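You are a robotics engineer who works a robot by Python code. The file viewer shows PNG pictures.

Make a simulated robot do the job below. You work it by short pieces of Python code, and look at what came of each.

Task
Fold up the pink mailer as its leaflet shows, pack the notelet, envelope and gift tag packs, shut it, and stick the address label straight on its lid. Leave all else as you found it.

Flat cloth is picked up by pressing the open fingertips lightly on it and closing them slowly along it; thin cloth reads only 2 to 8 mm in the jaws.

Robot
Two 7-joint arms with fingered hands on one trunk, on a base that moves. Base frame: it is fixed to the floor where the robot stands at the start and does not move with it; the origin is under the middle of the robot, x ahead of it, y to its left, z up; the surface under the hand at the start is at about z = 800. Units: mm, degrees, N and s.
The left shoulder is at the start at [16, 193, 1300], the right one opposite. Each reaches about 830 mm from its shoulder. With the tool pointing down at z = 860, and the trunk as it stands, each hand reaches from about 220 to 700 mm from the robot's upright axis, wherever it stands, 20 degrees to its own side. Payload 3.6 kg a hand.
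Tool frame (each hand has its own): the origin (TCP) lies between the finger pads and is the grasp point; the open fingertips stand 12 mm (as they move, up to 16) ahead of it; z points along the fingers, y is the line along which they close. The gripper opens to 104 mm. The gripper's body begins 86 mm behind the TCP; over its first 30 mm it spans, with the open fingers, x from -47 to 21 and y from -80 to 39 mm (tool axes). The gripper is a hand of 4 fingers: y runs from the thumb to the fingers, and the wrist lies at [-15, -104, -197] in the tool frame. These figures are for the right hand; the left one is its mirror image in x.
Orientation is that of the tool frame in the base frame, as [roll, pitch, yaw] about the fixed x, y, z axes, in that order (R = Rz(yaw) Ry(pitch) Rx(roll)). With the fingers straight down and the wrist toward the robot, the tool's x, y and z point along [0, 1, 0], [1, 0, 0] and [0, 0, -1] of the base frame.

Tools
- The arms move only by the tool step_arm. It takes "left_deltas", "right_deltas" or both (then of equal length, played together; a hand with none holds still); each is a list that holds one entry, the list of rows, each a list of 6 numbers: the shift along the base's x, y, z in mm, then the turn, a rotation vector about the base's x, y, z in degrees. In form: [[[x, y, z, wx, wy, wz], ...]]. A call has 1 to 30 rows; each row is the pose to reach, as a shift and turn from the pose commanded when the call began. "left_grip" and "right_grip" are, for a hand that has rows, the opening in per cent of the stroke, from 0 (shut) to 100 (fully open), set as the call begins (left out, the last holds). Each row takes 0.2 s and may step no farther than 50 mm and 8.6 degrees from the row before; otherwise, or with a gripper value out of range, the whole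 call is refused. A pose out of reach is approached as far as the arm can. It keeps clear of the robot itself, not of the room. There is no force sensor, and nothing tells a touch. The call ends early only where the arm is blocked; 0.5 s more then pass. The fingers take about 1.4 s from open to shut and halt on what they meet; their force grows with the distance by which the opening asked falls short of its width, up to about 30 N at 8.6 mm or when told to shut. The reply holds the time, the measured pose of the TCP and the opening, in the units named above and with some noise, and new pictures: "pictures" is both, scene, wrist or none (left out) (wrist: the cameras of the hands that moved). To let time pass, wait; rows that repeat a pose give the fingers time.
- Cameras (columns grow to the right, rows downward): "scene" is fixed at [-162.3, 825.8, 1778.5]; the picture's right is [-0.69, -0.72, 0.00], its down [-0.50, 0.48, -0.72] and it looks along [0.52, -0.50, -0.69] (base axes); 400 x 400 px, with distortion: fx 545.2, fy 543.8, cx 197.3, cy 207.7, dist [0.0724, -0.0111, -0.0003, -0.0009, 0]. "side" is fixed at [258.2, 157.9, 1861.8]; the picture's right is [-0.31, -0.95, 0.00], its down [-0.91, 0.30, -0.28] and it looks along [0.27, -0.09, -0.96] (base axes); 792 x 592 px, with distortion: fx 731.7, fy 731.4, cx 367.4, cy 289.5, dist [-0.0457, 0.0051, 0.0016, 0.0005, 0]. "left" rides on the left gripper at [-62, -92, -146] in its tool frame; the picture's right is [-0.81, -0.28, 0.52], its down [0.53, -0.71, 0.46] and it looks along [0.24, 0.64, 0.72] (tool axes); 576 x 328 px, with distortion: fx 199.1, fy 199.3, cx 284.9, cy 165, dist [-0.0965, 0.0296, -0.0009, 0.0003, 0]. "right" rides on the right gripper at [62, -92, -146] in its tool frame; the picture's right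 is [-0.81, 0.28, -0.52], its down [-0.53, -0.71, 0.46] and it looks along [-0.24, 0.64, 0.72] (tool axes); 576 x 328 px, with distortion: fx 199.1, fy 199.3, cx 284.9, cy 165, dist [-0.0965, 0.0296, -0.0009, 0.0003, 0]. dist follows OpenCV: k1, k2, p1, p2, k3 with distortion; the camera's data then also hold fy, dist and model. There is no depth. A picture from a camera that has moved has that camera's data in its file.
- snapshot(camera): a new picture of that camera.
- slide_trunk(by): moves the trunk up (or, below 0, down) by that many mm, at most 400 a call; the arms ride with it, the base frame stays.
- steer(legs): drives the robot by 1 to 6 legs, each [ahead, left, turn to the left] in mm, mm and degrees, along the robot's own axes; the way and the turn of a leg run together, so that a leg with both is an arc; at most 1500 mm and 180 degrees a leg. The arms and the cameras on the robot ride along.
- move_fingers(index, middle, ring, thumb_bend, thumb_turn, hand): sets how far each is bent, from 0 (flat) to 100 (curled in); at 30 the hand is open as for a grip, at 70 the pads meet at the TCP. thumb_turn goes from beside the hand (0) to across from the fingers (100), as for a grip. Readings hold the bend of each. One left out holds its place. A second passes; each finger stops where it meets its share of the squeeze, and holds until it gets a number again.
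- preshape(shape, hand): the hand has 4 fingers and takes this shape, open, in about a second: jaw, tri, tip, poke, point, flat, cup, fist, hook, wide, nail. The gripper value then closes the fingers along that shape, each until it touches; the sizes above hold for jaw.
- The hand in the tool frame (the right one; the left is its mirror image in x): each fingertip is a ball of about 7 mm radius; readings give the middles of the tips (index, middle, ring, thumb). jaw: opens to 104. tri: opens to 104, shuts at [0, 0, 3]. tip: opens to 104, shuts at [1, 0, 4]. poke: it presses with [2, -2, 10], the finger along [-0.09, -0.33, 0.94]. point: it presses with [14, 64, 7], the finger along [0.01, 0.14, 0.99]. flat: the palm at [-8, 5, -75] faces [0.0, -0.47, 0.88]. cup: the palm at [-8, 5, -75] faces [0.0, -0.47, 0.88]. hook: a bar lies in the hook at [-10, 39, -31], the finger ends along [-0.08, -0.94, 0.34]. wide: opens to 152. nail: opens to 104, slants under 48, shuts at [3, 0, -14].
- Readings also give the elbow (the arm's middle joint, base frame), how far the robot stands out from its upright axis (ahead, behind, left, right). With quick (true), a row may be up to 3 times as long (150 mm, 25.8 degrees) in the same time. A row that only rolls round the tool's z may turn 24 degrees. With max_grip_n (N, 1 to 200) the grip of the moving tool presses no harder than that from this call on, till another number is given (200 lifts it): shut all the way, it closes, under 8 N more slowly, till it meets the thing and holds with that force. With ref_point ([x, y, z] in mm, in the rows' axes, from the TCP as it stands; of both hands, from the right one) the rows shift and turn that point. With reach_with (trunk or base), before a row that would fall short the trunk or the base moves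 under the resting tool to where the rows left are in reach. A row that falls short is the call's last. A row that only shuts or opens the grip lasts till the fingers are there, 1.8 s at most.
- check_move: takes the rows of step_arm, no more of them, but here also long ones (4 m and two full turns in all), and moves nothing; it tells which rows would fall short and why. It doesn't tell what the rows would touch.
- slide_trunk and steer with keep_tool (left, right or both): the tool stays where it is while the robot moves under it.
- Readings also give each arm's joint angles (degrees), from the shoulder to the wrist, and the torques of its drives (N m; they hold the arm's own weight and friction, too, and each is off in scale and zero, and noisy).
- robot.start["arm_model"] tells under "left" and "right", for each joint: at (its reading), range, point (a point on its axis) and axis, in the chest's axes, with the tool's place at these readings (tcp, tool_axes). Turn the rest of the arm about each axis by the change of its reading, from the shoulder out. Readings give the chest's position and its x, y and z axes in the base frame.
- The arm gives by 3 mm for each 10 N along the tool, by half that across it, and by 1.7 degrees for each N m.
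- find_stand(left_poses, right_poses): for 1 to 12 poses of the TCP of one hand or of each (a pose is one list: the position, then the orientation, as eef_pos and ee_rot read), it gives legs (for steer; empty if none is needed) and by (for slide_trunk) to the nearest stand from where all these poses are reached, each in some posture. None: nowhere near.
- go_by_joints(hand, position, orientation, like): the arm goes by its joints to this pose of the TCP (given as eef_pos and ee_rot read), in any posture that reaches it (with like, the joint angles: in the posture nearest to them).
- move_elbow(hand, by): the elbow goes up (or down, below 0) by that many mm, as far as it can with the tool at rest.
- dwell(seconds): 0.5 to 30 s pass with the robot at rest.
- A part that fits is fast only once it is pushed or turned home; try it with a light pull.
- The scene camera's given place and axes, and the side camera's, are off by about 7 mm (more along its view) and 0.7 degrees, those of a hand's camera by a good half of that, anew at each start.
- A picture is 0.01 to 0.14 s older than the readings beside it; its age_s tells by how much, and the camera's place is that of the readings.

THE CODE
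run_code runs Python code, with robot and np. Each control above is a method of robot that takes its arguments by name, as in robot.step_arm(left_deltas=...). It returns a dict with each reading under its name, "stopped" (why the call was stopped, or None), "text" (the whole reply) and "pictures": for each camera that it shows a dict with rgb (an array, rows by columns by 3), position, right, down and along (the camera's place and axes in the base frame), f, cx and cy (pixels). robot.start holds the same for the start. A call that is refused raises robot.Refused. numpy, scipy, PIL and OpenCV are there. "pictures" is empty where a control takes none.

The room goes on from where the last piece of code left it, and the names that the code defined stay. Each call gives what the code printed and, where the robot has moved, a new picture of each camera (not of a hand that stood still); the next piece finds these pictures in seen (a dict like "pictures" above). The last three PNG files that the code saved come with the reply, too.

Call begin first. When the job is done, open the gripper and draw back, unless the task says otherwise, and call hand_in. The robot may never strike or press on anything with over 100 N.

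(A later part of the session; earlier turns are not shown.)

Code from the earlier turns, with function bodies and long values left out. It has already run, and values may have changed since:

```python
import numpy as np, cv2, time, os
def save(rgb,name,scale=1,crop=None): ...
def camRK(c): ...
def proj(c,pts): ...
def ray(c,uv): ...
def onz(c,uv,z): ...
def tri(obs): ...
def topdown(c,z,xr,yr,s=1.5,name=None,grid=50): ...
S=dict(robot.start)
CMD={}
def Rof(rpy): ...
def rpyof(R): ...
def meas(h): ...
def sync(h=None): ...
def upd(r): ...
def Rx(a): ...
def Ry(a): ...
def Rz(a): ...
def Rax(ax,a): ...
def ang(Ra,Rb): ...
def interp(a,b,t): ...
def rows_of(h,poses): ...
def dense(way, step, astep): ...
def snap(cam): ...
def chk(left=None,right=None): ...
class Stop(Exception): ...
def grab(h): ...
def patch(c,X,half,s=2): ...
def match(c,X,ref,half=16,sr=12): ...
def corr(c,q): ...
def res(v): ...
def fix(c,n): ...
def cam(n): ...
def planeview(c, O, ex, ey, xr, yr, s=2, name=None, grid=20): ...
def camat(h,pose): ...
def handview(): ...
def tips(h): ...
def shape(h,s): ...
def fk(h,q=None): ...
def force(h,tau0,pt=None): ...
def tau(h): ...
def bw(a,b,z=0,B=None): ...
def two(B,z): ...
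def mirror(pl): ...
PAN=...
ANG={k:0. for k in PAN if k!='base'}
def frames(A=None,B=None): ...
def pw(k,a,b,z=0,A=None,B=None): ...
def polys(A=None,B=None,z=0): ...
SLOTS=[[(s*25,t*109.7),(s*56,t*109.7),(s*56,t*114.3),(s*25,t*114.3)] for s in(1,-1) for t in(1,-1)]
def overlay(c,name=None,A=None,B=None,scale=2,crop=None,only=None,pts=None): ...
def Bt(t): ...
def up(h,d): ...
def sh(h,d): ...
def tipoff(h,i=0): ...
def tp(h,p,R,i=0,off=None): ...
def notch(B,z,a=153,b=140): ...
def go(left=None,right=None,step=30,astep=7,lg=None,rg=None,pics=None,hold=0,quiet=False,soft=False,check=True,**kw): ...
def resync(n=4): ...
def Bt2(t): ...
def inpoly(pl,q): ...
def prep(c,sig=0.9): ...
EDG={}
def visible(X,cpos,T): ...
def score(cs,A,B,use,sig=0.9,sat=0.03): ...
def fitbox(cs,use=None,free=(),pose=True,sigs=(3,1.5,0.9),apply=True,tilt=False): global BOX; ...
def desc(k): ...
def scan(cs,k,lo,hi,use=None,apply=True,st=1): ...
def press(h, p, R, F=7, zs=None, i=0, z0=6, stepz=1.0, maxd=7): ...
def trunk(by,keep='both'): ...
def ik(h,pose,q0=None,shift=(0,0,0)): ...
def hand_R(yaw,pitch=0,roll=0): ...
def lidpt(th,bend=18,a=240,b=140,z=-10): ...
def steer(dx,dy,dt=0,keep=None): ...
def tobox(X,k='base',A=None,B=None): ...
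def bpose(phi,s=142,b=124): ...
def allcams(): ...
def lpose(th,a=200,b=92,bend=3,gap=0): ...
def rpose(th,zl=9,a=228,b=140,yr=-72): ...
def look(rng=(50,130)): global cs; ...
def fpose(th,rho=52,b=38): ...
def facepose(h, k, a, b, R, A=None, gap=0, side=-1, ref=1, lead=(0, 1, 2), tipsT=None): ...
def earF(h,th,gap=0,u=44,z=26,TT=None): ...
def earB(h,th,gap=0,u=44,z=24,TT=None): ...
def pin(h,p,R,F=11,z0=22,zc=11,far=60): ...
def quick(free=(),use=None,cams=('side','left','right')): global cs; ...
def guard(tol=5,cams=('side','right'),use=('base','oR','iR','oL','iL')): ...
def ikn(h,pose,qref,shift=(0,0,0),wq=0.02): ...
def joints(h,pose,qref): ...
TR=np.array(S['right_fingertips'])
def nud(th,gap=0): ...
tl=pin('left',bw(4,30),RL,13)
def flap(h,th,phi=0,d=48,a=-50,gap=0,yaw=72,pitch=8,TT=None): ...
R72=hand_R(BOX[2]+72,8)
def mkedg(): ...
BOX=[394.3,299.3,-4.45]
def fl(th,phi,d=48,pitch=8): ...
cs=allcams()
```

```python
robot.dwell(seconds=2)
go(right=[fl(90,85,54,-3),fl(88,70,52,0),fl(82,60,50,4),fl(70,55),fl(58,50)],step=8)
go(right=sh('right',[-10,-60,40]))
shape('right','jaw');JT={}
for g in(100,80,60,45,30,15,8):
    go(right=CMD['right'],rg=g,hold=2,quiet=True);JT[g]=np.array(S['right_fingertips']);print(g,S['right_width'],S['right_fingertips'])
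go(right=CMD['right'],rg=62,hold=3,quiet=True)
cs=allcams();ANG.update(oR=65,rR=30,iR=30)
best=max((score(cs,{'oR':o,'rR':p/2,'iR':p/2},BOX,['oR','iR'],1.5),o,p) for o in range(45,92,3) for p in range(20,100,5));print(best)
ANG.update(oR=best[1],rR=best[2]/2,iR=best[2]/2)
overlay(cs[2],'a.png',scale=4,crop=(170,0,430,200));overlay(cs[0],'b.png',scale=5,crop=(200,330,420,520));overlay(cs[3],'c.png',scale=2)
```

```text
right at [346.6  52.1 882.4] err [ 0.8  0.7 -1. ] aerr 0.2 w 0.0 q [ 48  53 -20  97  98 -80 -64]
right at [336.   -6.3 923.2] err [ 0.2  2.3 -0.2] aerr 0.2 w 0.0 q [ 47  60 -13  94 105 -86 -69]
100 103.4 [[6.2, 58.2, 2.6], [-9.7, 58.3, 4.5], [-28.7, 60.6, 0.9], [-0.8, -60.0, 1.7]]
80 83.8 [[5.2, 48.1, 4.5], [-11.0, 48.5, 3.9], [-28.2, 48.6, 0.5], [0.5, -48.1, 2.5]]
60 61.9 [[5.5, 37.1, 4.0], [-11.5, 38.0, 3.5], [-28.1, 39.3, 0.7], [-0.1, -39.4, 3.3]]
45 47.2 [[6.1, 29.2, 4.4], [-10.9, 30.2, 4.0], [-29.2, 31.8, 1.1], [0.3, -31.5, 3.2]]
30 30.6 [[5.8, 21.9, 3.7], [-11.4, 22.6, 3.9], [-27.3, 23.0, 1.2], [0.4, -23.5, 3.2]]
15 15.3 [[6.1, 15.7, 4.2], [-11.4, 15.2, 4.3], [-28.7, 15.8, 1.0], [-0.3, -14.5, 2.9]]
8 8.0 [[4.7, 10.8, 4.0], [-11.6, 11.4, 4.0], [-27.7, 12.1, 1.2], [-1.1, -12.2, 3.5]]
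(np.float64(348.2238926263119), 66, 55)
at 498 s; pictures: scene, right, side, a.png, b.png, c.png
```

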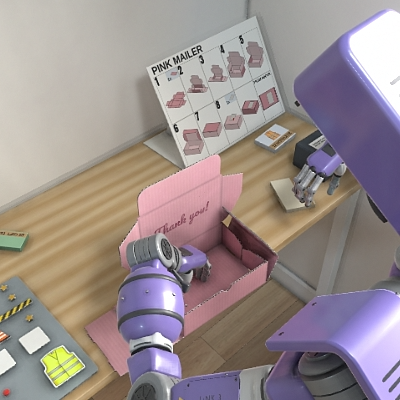

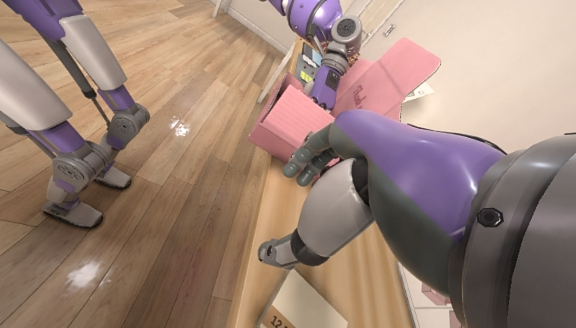

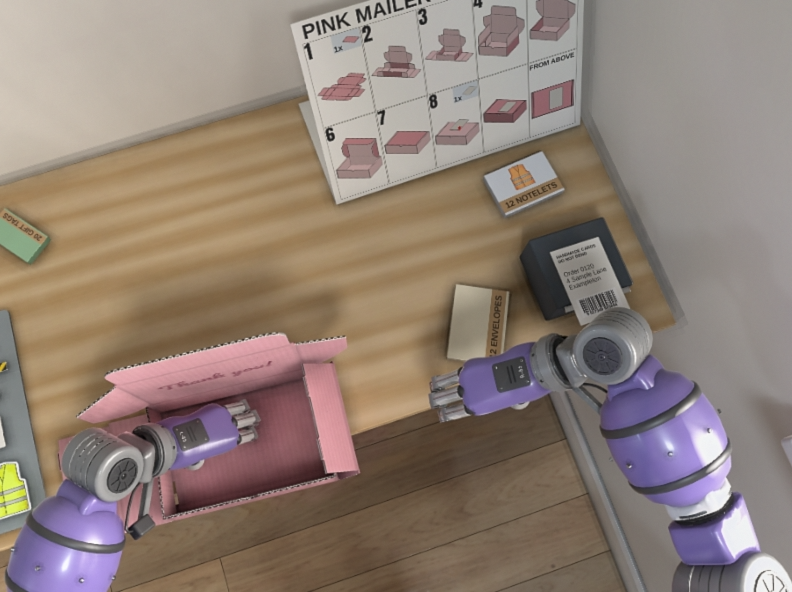

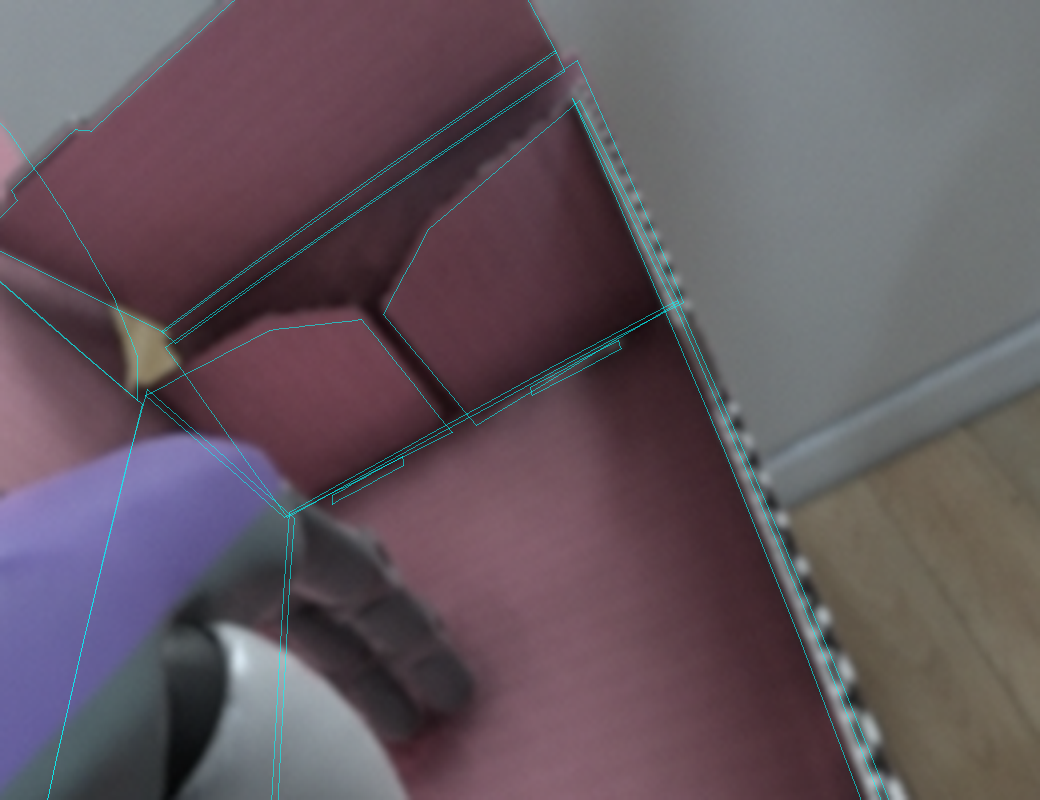

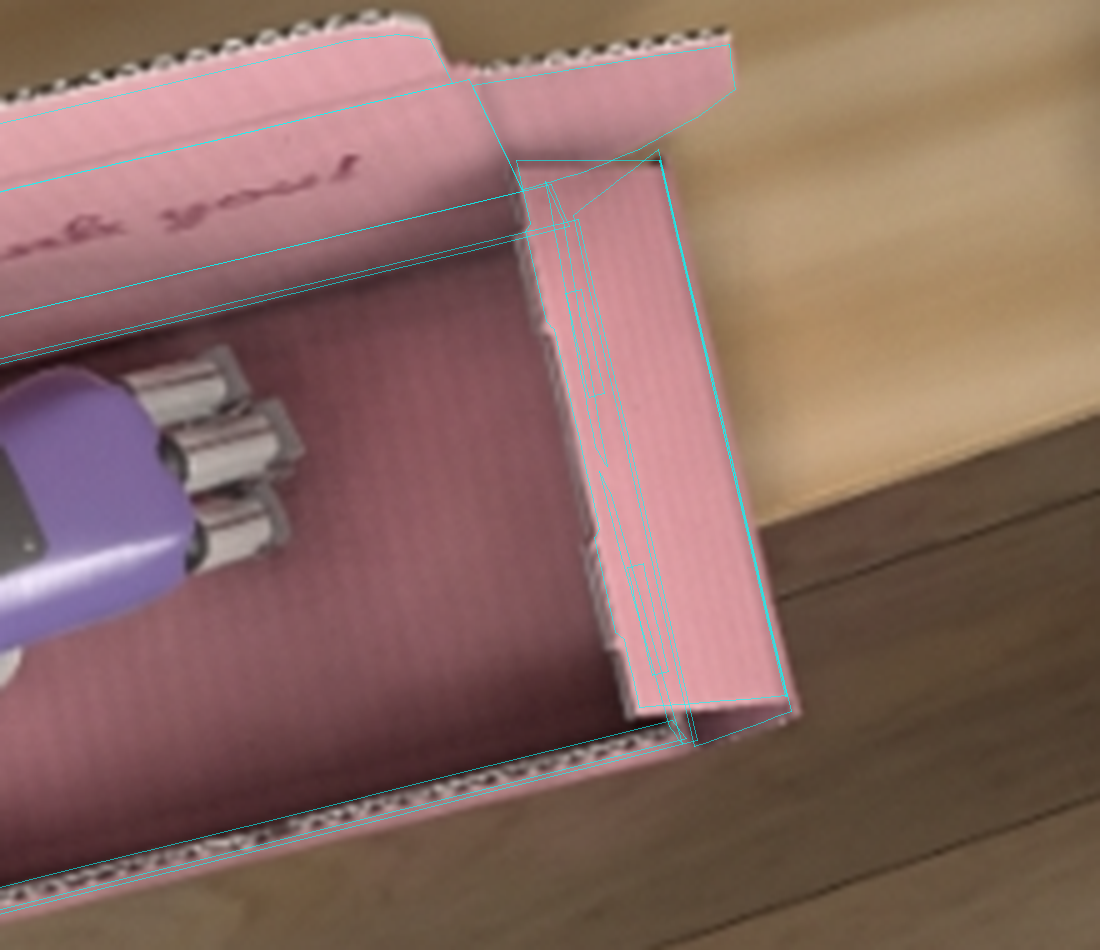

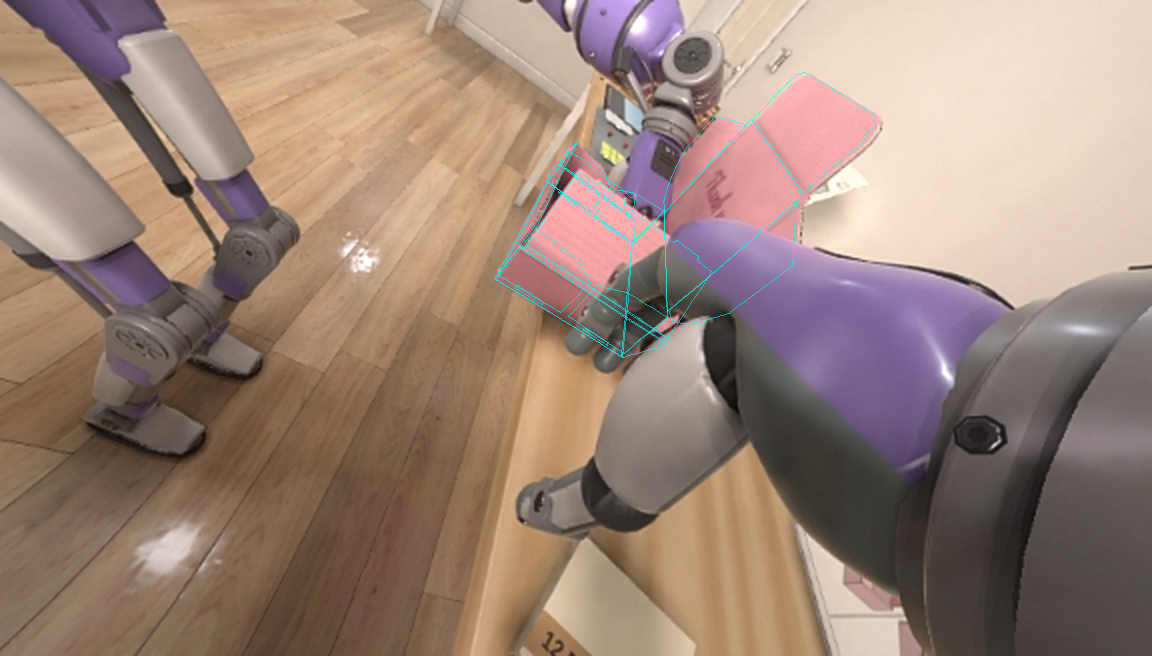

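```python
def fingers(h,**k):
    r=upd(robot.move_fingers(hand=h,**k));return r
def Fpt(th,phi,d):
    t=np.radians(90-th);p=np.array([-71.5*np.sin(t),-1.4+71.5*np.cos(t)])
    a1=np.radians(phi/2)-t;a2=np.radians(phi)-t
    return p+6*np.array([np.sin(a1),np.cos(a1)])+d*np.array([np.sin(a2),np.cos(a2)])+8.5*np.array([-np.cos(a2),np.sin(a2)])
def sidepose(h,yz,pitch,off,a=-12):
    sg=1 if h=='left' else -1
    R=hand_R(BOX[2]-sg*90,pitch);p=bw(a,sg*(118-yz[0]),yz[1])
    o=np.array(off,float).copy();o[0]=0
    return tp(h,p,R,off=o)
def rollplan(phi):
    d=np.interp(phi,[125,140,155,168,180],[48,44,40,37,36]);F=Fpt(90,phi,d)
    T=np.array([-8.7,np.interp(phi,[140,180],[38,34])]);v=F-T
    return T,np.linalg.norm(v),np.degrees(np.arctan2(v[1],v[0]))
fingers('right',index=30,middle=30,ring=30,thumb_bend=64,thumb_turn=100);print(S['right_fingertips'],S['right_bend'])
TH=tipoff('right',3);FG=np.mean(S['right_fingertips'][:2],0)
tl2=tau('left');go(left=up('left',-1.5),quiet=True);print(force('left',tl).round(1))
go(right=[sidepose('right',Fpt(66,55,48)+[-30,15],33,FG),sidepose('right',Fpt(66,55,48)+[-6,3],33,FG)],step=20)
go(right=[sidepose('right',Fpt(t,p,48),33,FG) for t,p in((70,55),(80,55),(88,58),(90,68),(90,80),(90,95))],step=6)
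print(tobox(tips('right')).round(1),force('left',tl).round(1))
def rollstep(h,phi,other,t0,extra=0):
    T,D,pit=rollplan(phi)
    go(**{h:sidepose(h,T,pit,TH)},step=4,astep=3,quiet=True)
    bnd=float(np.clip(30+(58.5-(D+TH[1]))/1.285+extra,25,85));fingers(h,index=bnd,middle=bnd,ring=bnd)
    print(phi,'bend %.0f'%bnd,S[h+'_bend'],'tips',tobox(tips(h)).round().tolist(),'pin',force(other,t0).round(1))
for phi in(105,117,129,140,150): rollstep('right',phi,'left',tl)
ANG.update(oR=90,rR=75,iR=75);cs=allcams()
overlay(cs[2],'a.png',scale=4,crop=(170,0,430,200));overlay(cs[3],'c.png',scale=2)
```

```text
[[6.2, 56.5, 4.0], [-11.7, 60.0, 4.4], [-28.0, 59.8, -0.3], [0.4, -16.2, 3.6]] [32.0, 30.0, 30.0, 65.0, 100.0]
[-2.2  1.7 16.3]
right at [367.4 115.6 893.2] err [-0.5  1.2 -0.3] aerr 0.4 w 57.9 q [ 48  41 -15  84 112 -82 -78]
right at [373.3 185.4 853.1] err [-0.   1.  -0.4] aerr 0.1 w 60.2 q [ 48  33 -21  84 105 -74 -79]
[[ -18.5  -63.4   80.4]
 [  -4.2  -64.    79.4]
 [  15.8  -65.1   82.6]
 [ -12.5 -126.8   38. ]] [-1.3  0.7 14.5]
105 bend 34 [32.0, 37.0, 34.0, 63.0, 100.0] tips [[-17.0, -60.0, 71.0], [-2.0, -65.0, 70.0], [16.0, -62.0, 75.0], [-11.0, -125.0, 40.0]] pin [-1.1 -0.1 14.9]
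117 bend 38 [38.0, 46.0, 38.0, 50.0, 100.0] tips [[-19.0, -64.0, 61.0], [-4.0, -75.0, 57.0], [14.0, -65.0, 65.0], [-11.0, -129.0, 41.0]] pin [-1.5  0.6 15.5]
129 bend 44 [44.0, 44.0, 43.0, 62.0, 100.0] tips [[-17.0, -69.0, 51.0], [-2.0, -69.0, 51.0], [16.0, -68.0, 54.0], [-11.0, -128.0, 39.0]] pin [-1.1  0.6 14.9]
140 bend 50 [50.0, 53.0, 49.0, 62.0, 100.0] tips [[-18.0, -75.0, 45.0], [0.0, -80.0, 43.0], [15.0, -74.0, 48.0], [-11.0, -126.0, 40.0]] pin [-1.4  0.4 14.7]
150 bend 55 [55.0, 56.0, 55.0, 62.0, 100.0] tips [[-18.0, -83.0, 40.0], [-0.0, -81.0, 40.0], [15.0, -81.0, 43.0], [-11.0, -125.0, 37.0]] pin [-1.3  0.5 15. ]
at 516 s; pictures: scene, right, side, a.png, c.png
```

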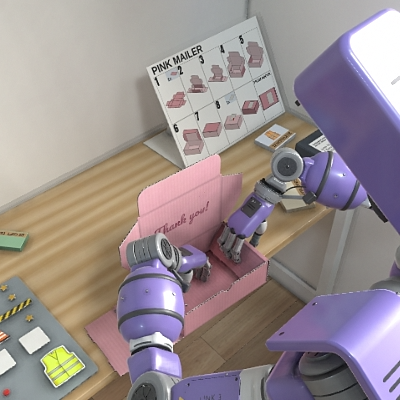

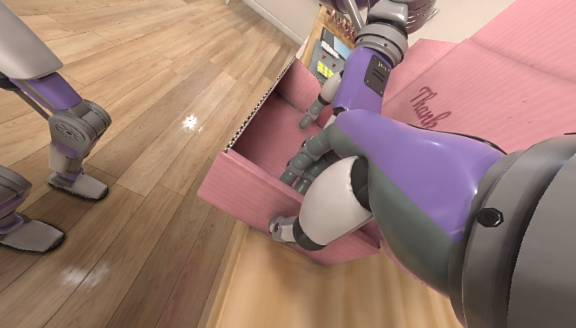

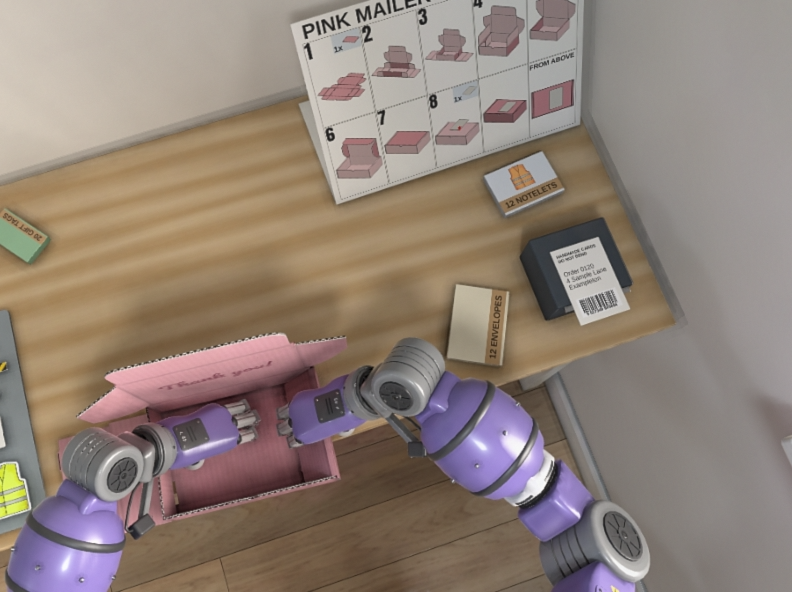

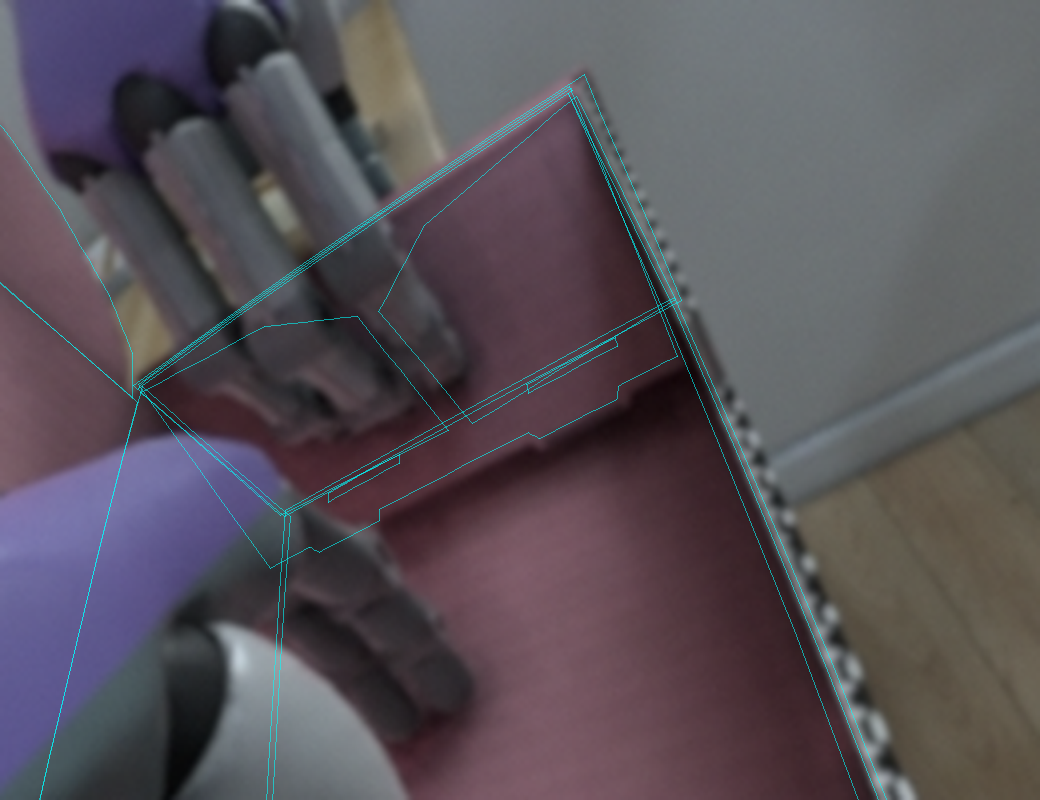

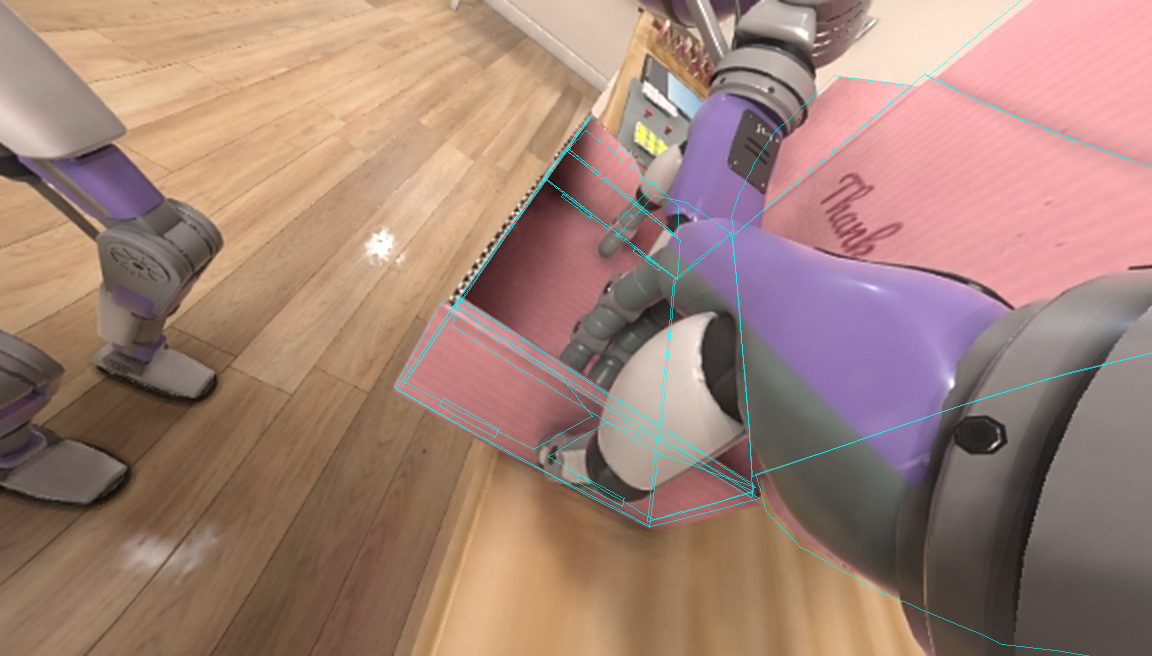

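```python
ims=[]
for phi in(160,170,180):
    rollstep('right',phi,'left',tl);ANG.update(rR=phi/2,iR=phi/2);c=cam('left');ims.append(overlay(c,None,scale=3,crop=(190,0,400,180),only=['base','s1','s3']))
save(np.hstack(ims),'a.png');overlay(cam('right'),'c.png',scale=2)
```

```text
160 bend 60 [59.0, 61.0, 60.0, 62.0, 100.0] tips [[-19.0, -90.0, 36.0], [-1.0, -91.0, 37.0], [15.0, -88.0, 41.0], [-12.0, -126.0, 36.0]] pin [-1.3 -0.1 14.9]
170 bend 65 [63.0, 65.0, 65.0, 62.0, 100.0] tips [[-17.0, -92.0, 36.0], [0.0, -94.0, 36.0], [15.0, -93.0, 41.0], [-11.0, -125.0, 36.0]] pin [-0.9 -0.5 14.8]
180 bend 70 [65.0, 66.0, 69.0, 62.0, 100.0] tips [[-18.0, -95.0, 37.0], [-1.0, -96.0, 35.0], [16.0, -97.0, 40.0], [-11.0, -126.0, 37.0]] pin [-0.6 -0.8 14.7]
at 521 s; pictures: scene, right, side, a.png, c.png
```

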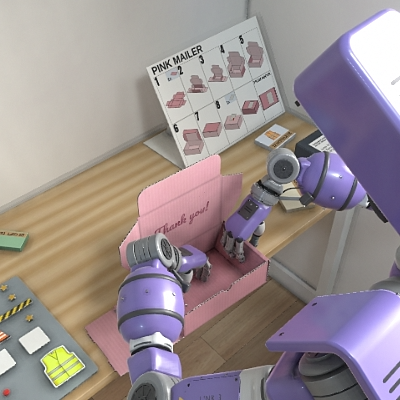

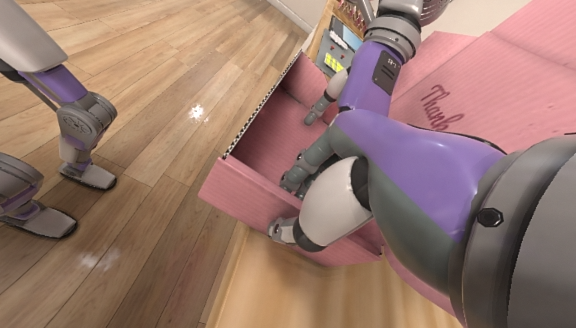

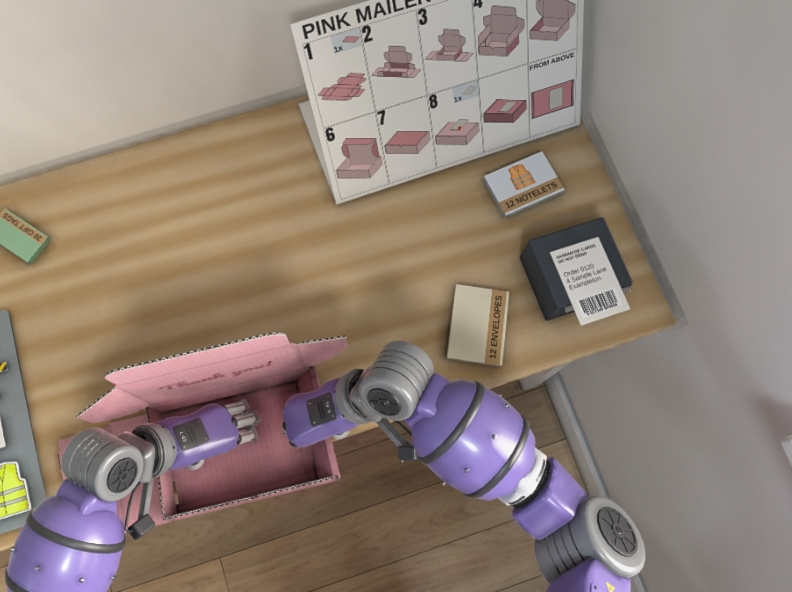

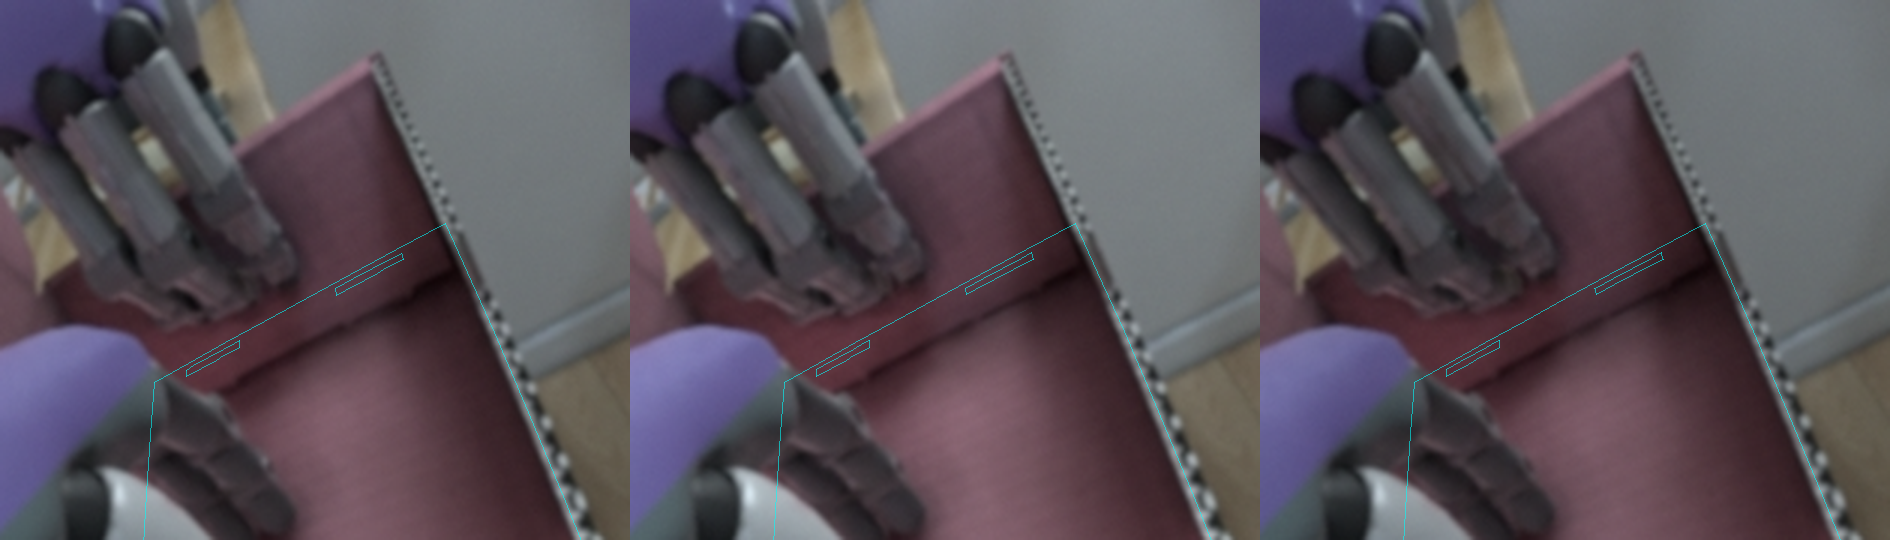

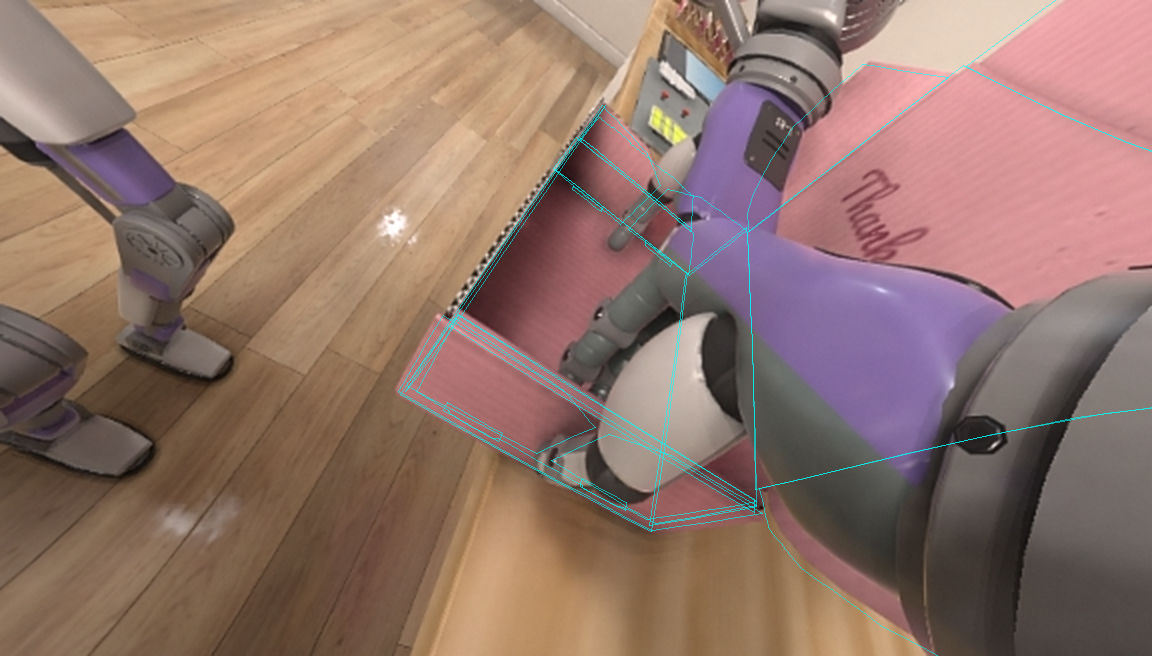

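```python
ims=[]
for bnd,tb in((74,65),(78,67),(82,68)):
    fingers('right',index=bnd,middle=bnd,ring=bnd,thumb_bend=tb)
    print(bnd,S['right_bend'],tobox(tips('right')).round().tolist(),force('left',tl).round(1))
    c=cam('left');ims.append(overlay(c,None,scale=3,crop=(190,0,400,180),only=['base','s1','s3']))
    if np.mean(tobox(tips('right'))[:2,1])<-102.5: break
save(np.hstack(ims),'a.png');overlay(cam('right'),'c.png',scale=2)
```

```text
74 [64.0, 65.0, 68.0, 69.0, 100.0] [[-19.0, -97.0, 36.0], [-0.0, -96.0, 36.0], [16.0, -98.0, 40.0], [-11.0, -126.0, 37.0]] [-1.2  0.7 15.1]
78 [71.0, 71.0, 72.0, 58.0, 100.0] [[-19.0, -101.0, 36.0], [-4.0, -103.0, 35.0], [13.0, -104.0, 41.0], [-11.0, -134.0, 35.0]] [-0.9 -3.9 14.7]
82 [72.0, 72.0, 73.0, 70.0, 100.0] [[-20.0, -104.0, 38.0], [-3.0, -103.0, 39.0], [13.0, -106.0, 44.0], [-10.0, -133.0, 34.0]] [-0.5 -4.2 14.5]
at 524 s; pictures: scene, side, a.png, c.png
```

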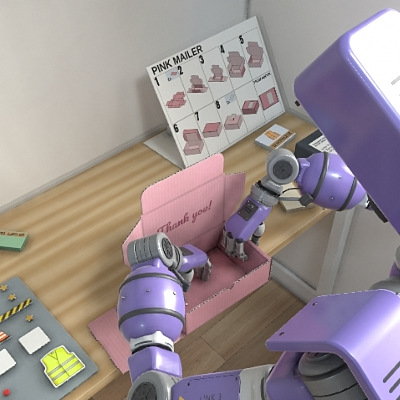

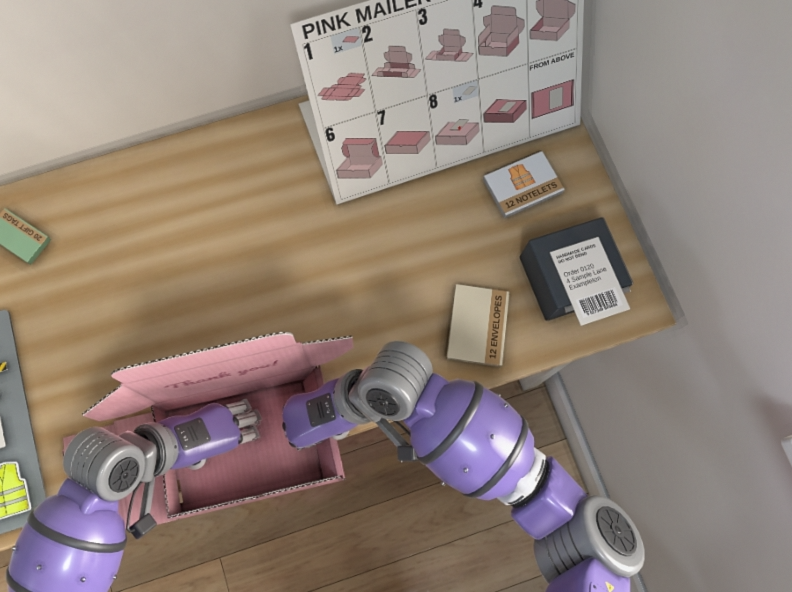

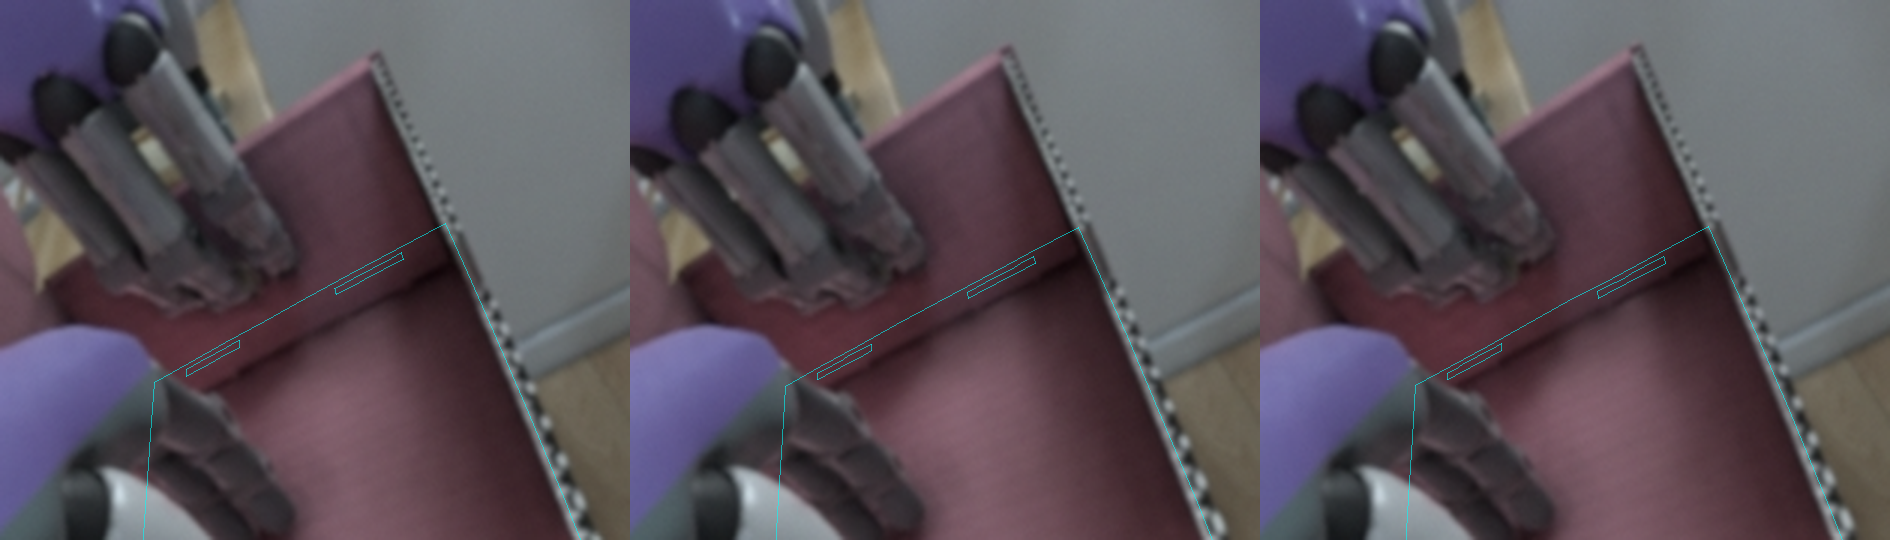

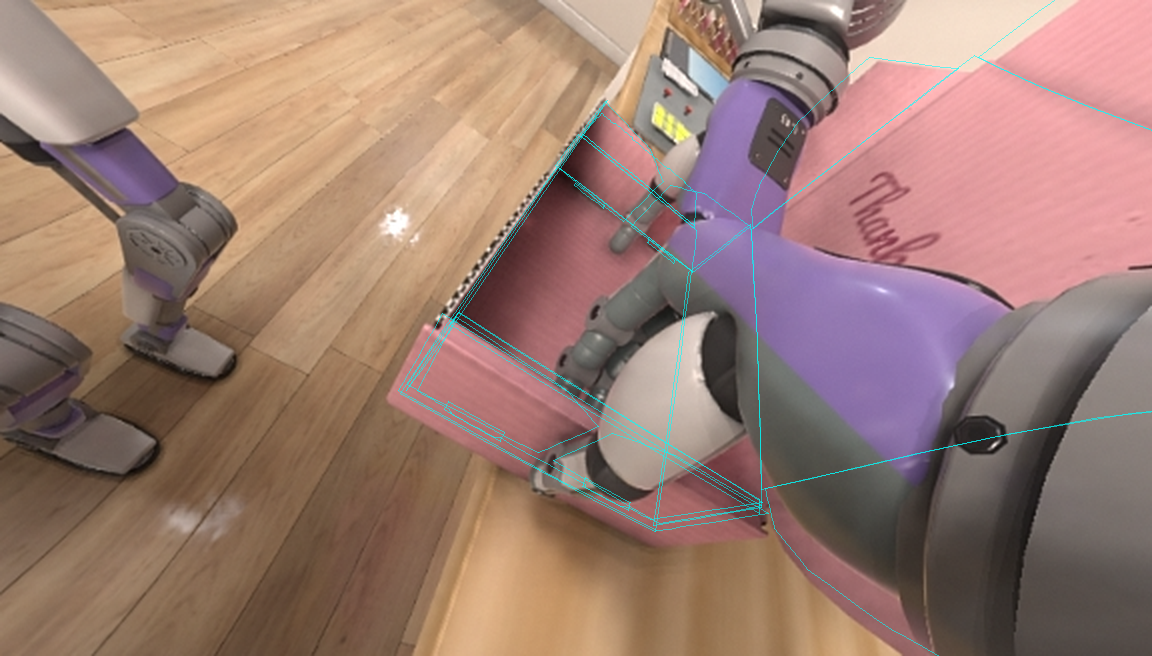

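```python
def camavg(n,k=5):
    cc=[cam(n) for i in range(k)];c=dict(cc[0]);c['rgb']=np.mean([x['rgb'] for x in cc],0).round().astype(np.uint8)
    for key in('position','right','down','along'): c[key]=np.mean([x[key] for x in cc],0)
    return c
def enh(c,gain=2.2):
    c=dict(c);c['rgb']=np.clip((c['rgb']/255.)**0.75*255*gain*0.7,0,255).astype(np.uint8);return c
cs=[cam('side'),cam('scene'),camavg('left'),cam('right')]
BOX=[394,292.5,-4.5];ANG.update(oR=89,rR=84,iR=84,B=89.5)
fitbox(cs,use=['base','F','oL','iL','B','lid','T','wR','eFL','eBL'],free=['B','F'],sigs=(2,1))
print(tobox(tips('right')).round(1))
best=sorted([(round(score(cs[2:3],{'oR':o,'rR':p/2,'iR':p/2},BOX,['oR','iR'],1.),1),o,p) for o in range(82,93,1) for p in range(150,182,2)])[::-1][:5];print(best)
ANG.update(oR=best[0][1],rR=best[0][2]/2,iR=best[0][2]/2)
overlay(enh(cs[2]),'a.png',scale=6,crop=(200,0,390,170),only=['base','s1','s3','iR']);overlay(enh(cs[2]),'b.png',scale=6,crop=(200,0,390,170),only=[]);overlay(cs[3],'c.png',scale=5,crop=(180,120,420,290),only=['base','oR','F'])
```

```text
fit [394.1 290.7  -4.5] {'B': 89.8, 'F': 91.2} score 1402
[[ -19.8  -95.4   38.1]
 [  -2.8  -93.9   38.9]
 [  13.1  -97.5   44. ]
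 [ -10.3 -124.7   33.8]]
[(np.float64(50.4), 87, 164), (np.float64(49.8), 88, 164), (np.float64(49.5), 87, 162), (np.float64(49.5), 86, 164), (np.float64(49.4), 86, 162)]
at 524 s; pictures: a.png, b.png, c.png
```

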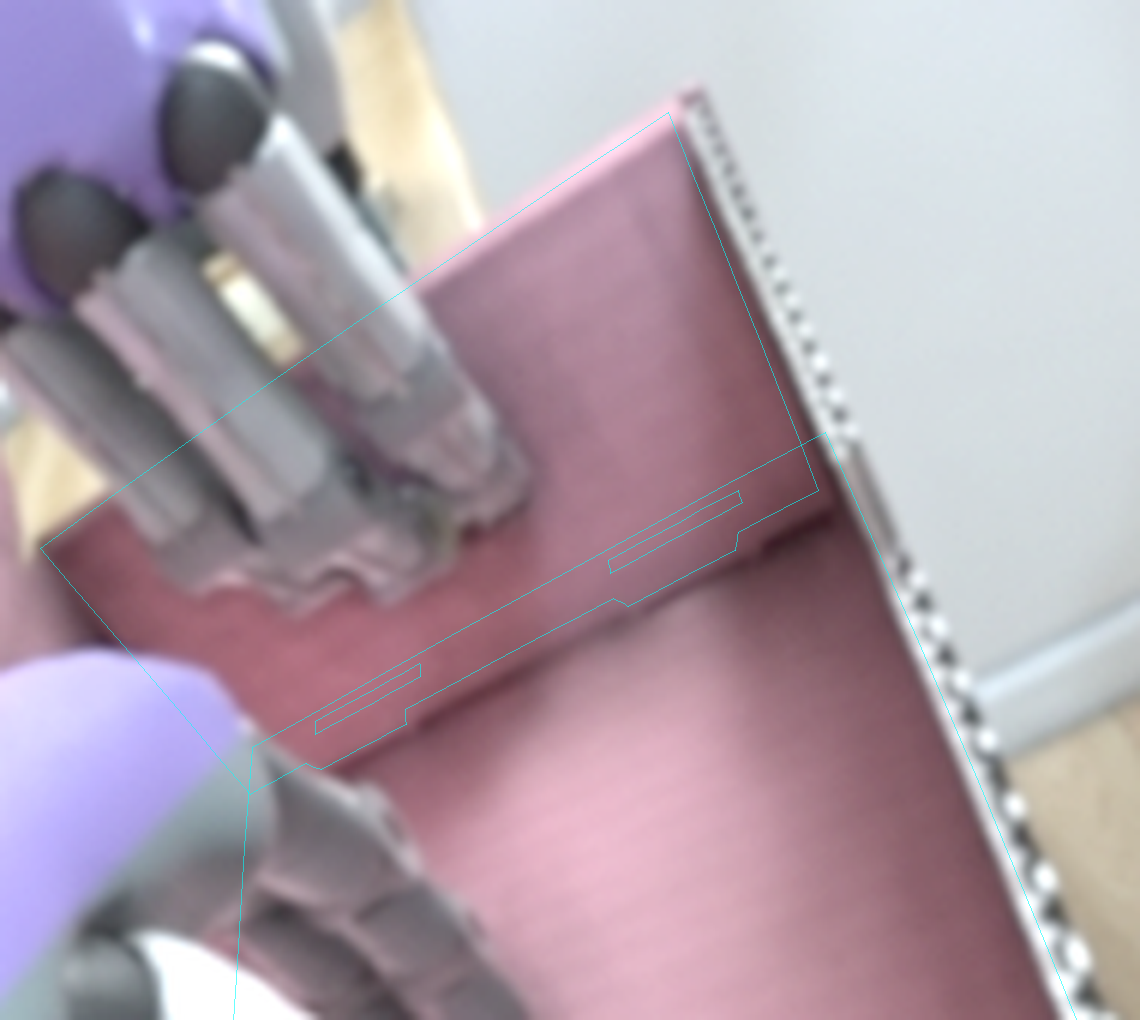

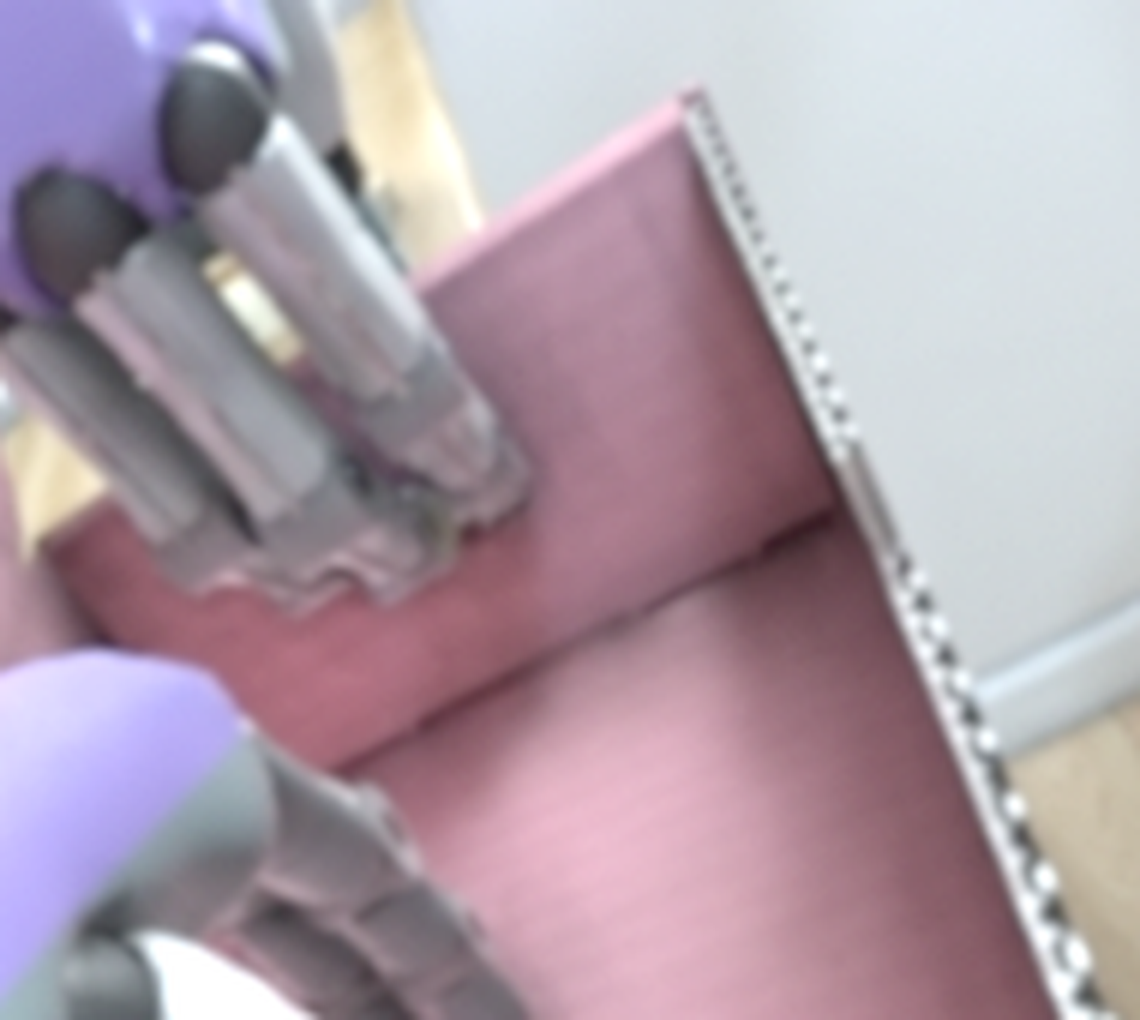

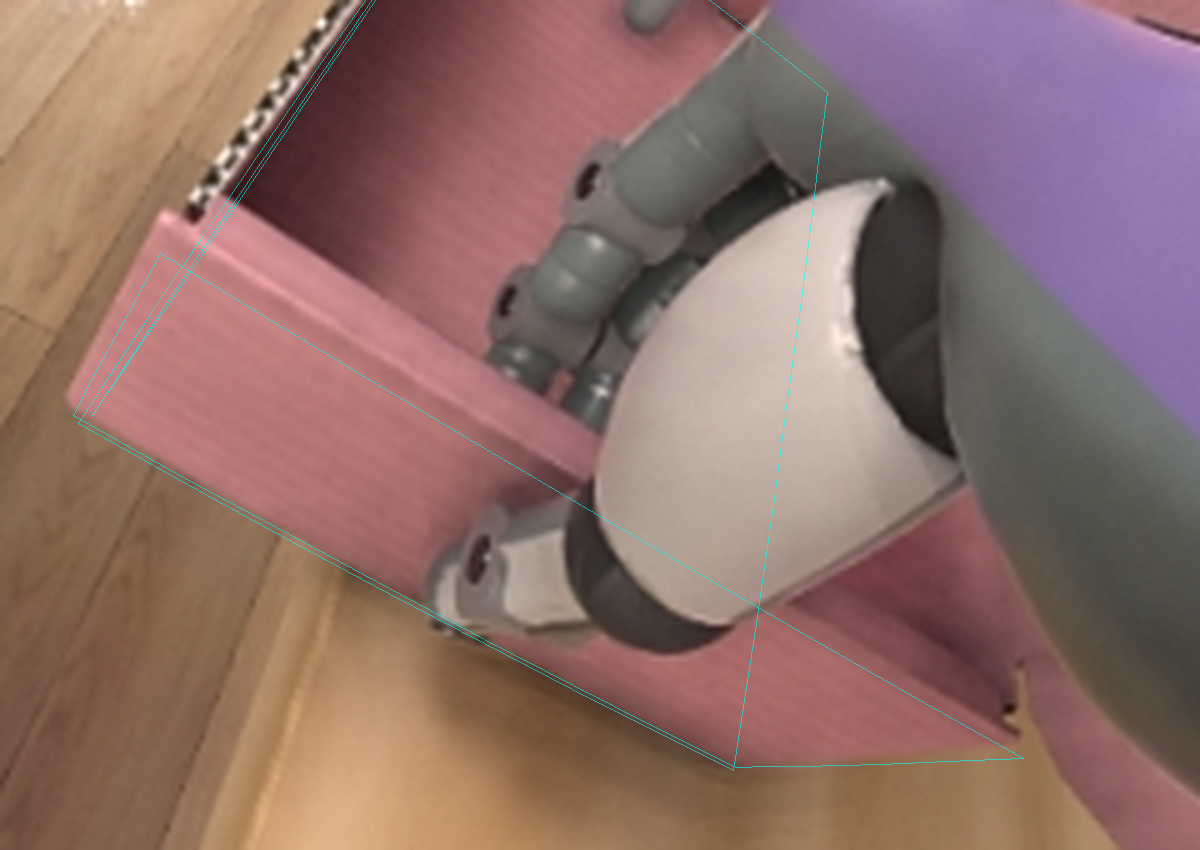

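```python
ANG.update(oR=90,rR=82,iR=82)
def jawpose(h,y,z,pitch=0,a=-12):
    sg=1 if h=='left' else -1
    return (bw(a,sg*(118-y),z),hand_R(BOX[2]-sg*90,pitch))
fingers('right',index=61,middle=61,ring=61,thumb_bend=62);print(tobox(tips('right')).round().tolist(),tobox(meas('right')[0]).round(1))
go(right=jawpose('right',13,39),rg=30,step=4,hold=2);print(tobox(tips('right')).round().tolist())
go(right=jawpose('right',13,14.5),step=5,hold=1);print(tobox(tips('right')).round().tolist(),force('left',tl).round(1))
go(right=jawpose('right',11,14),rg=20,hold=2);print(tobox(tips('right')).round().tolist())
go(right=jawpose('right',9,14),rg=0,hold=4);print(tobox(tips('right')).round().tolist(),force('left',tl).round(1))
c=camavg('left',3);overlay(enh(c),'a.png',scale=6,crop=(200,0,390,170),only=['base','s1','s3']);overlay(cam('right'),'c.png',scale=4,crop=(150,60,450,310),only=['base','oR','F'])
```

```text
[[-21.0, -78.0, 35.0], [-4.0, -82.0, 35.0], [13.0, -81.0, 39.0], [-10.0, -137.0, 34.0]] [-11.8 -99.5  38.8]
right at [374.6 188.9 842.4] err [0.8 1.9 0.1] aerr 0.2 w 32.0 q [ 61  35 -38  95  76 -79 -50]
[[-17.0, -80.0, 35.0], [-0.0, -79.0, 35.0], [15.0, -80.0, 39.0], [-11.0, -127.0, 36.0]]
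right at [372.4 187.8 818.6] err [-1.4  0.8  0.8] aerr 0.2 w 31.0 q [ 59  34 -39  92  75 -77 -53]
[[-19.0, -81.0, 11.0], [-2.0, -82.0, 11.0], [13.0, -81.0, 15.0], [-13.0, -129.0, 12.0]] [-0.6 -4.  14.1]
right at [374.3 183.8 816.5] err [ 0.6 -1.2 -0.8] aerr 0.2 w 22.1 q [ 59  34 -39  92  76 -77 -53]
[[-18.0, -93.0, 10.0], [0.0, -93.0, 11.0], [16.0, -93.0, 13.0], [-11.0, -124.0, 12.0]]
right at [376.5 182.2 814.7] err [ 3.  -0.8 -2.6] aerr 0.2 w 11.5 q [ 59  35 -39  92  76 -76 -53]
[[-20.0, -100.0, 8.0], [3.0, -99.0, 9.0], [18.0, -99.0, 12.0], [-11.0, -117.0, 11.0]] [-2.  -0.3 15.3]
at 530 s; pictures: scene, right, side, a.png, c.png
```

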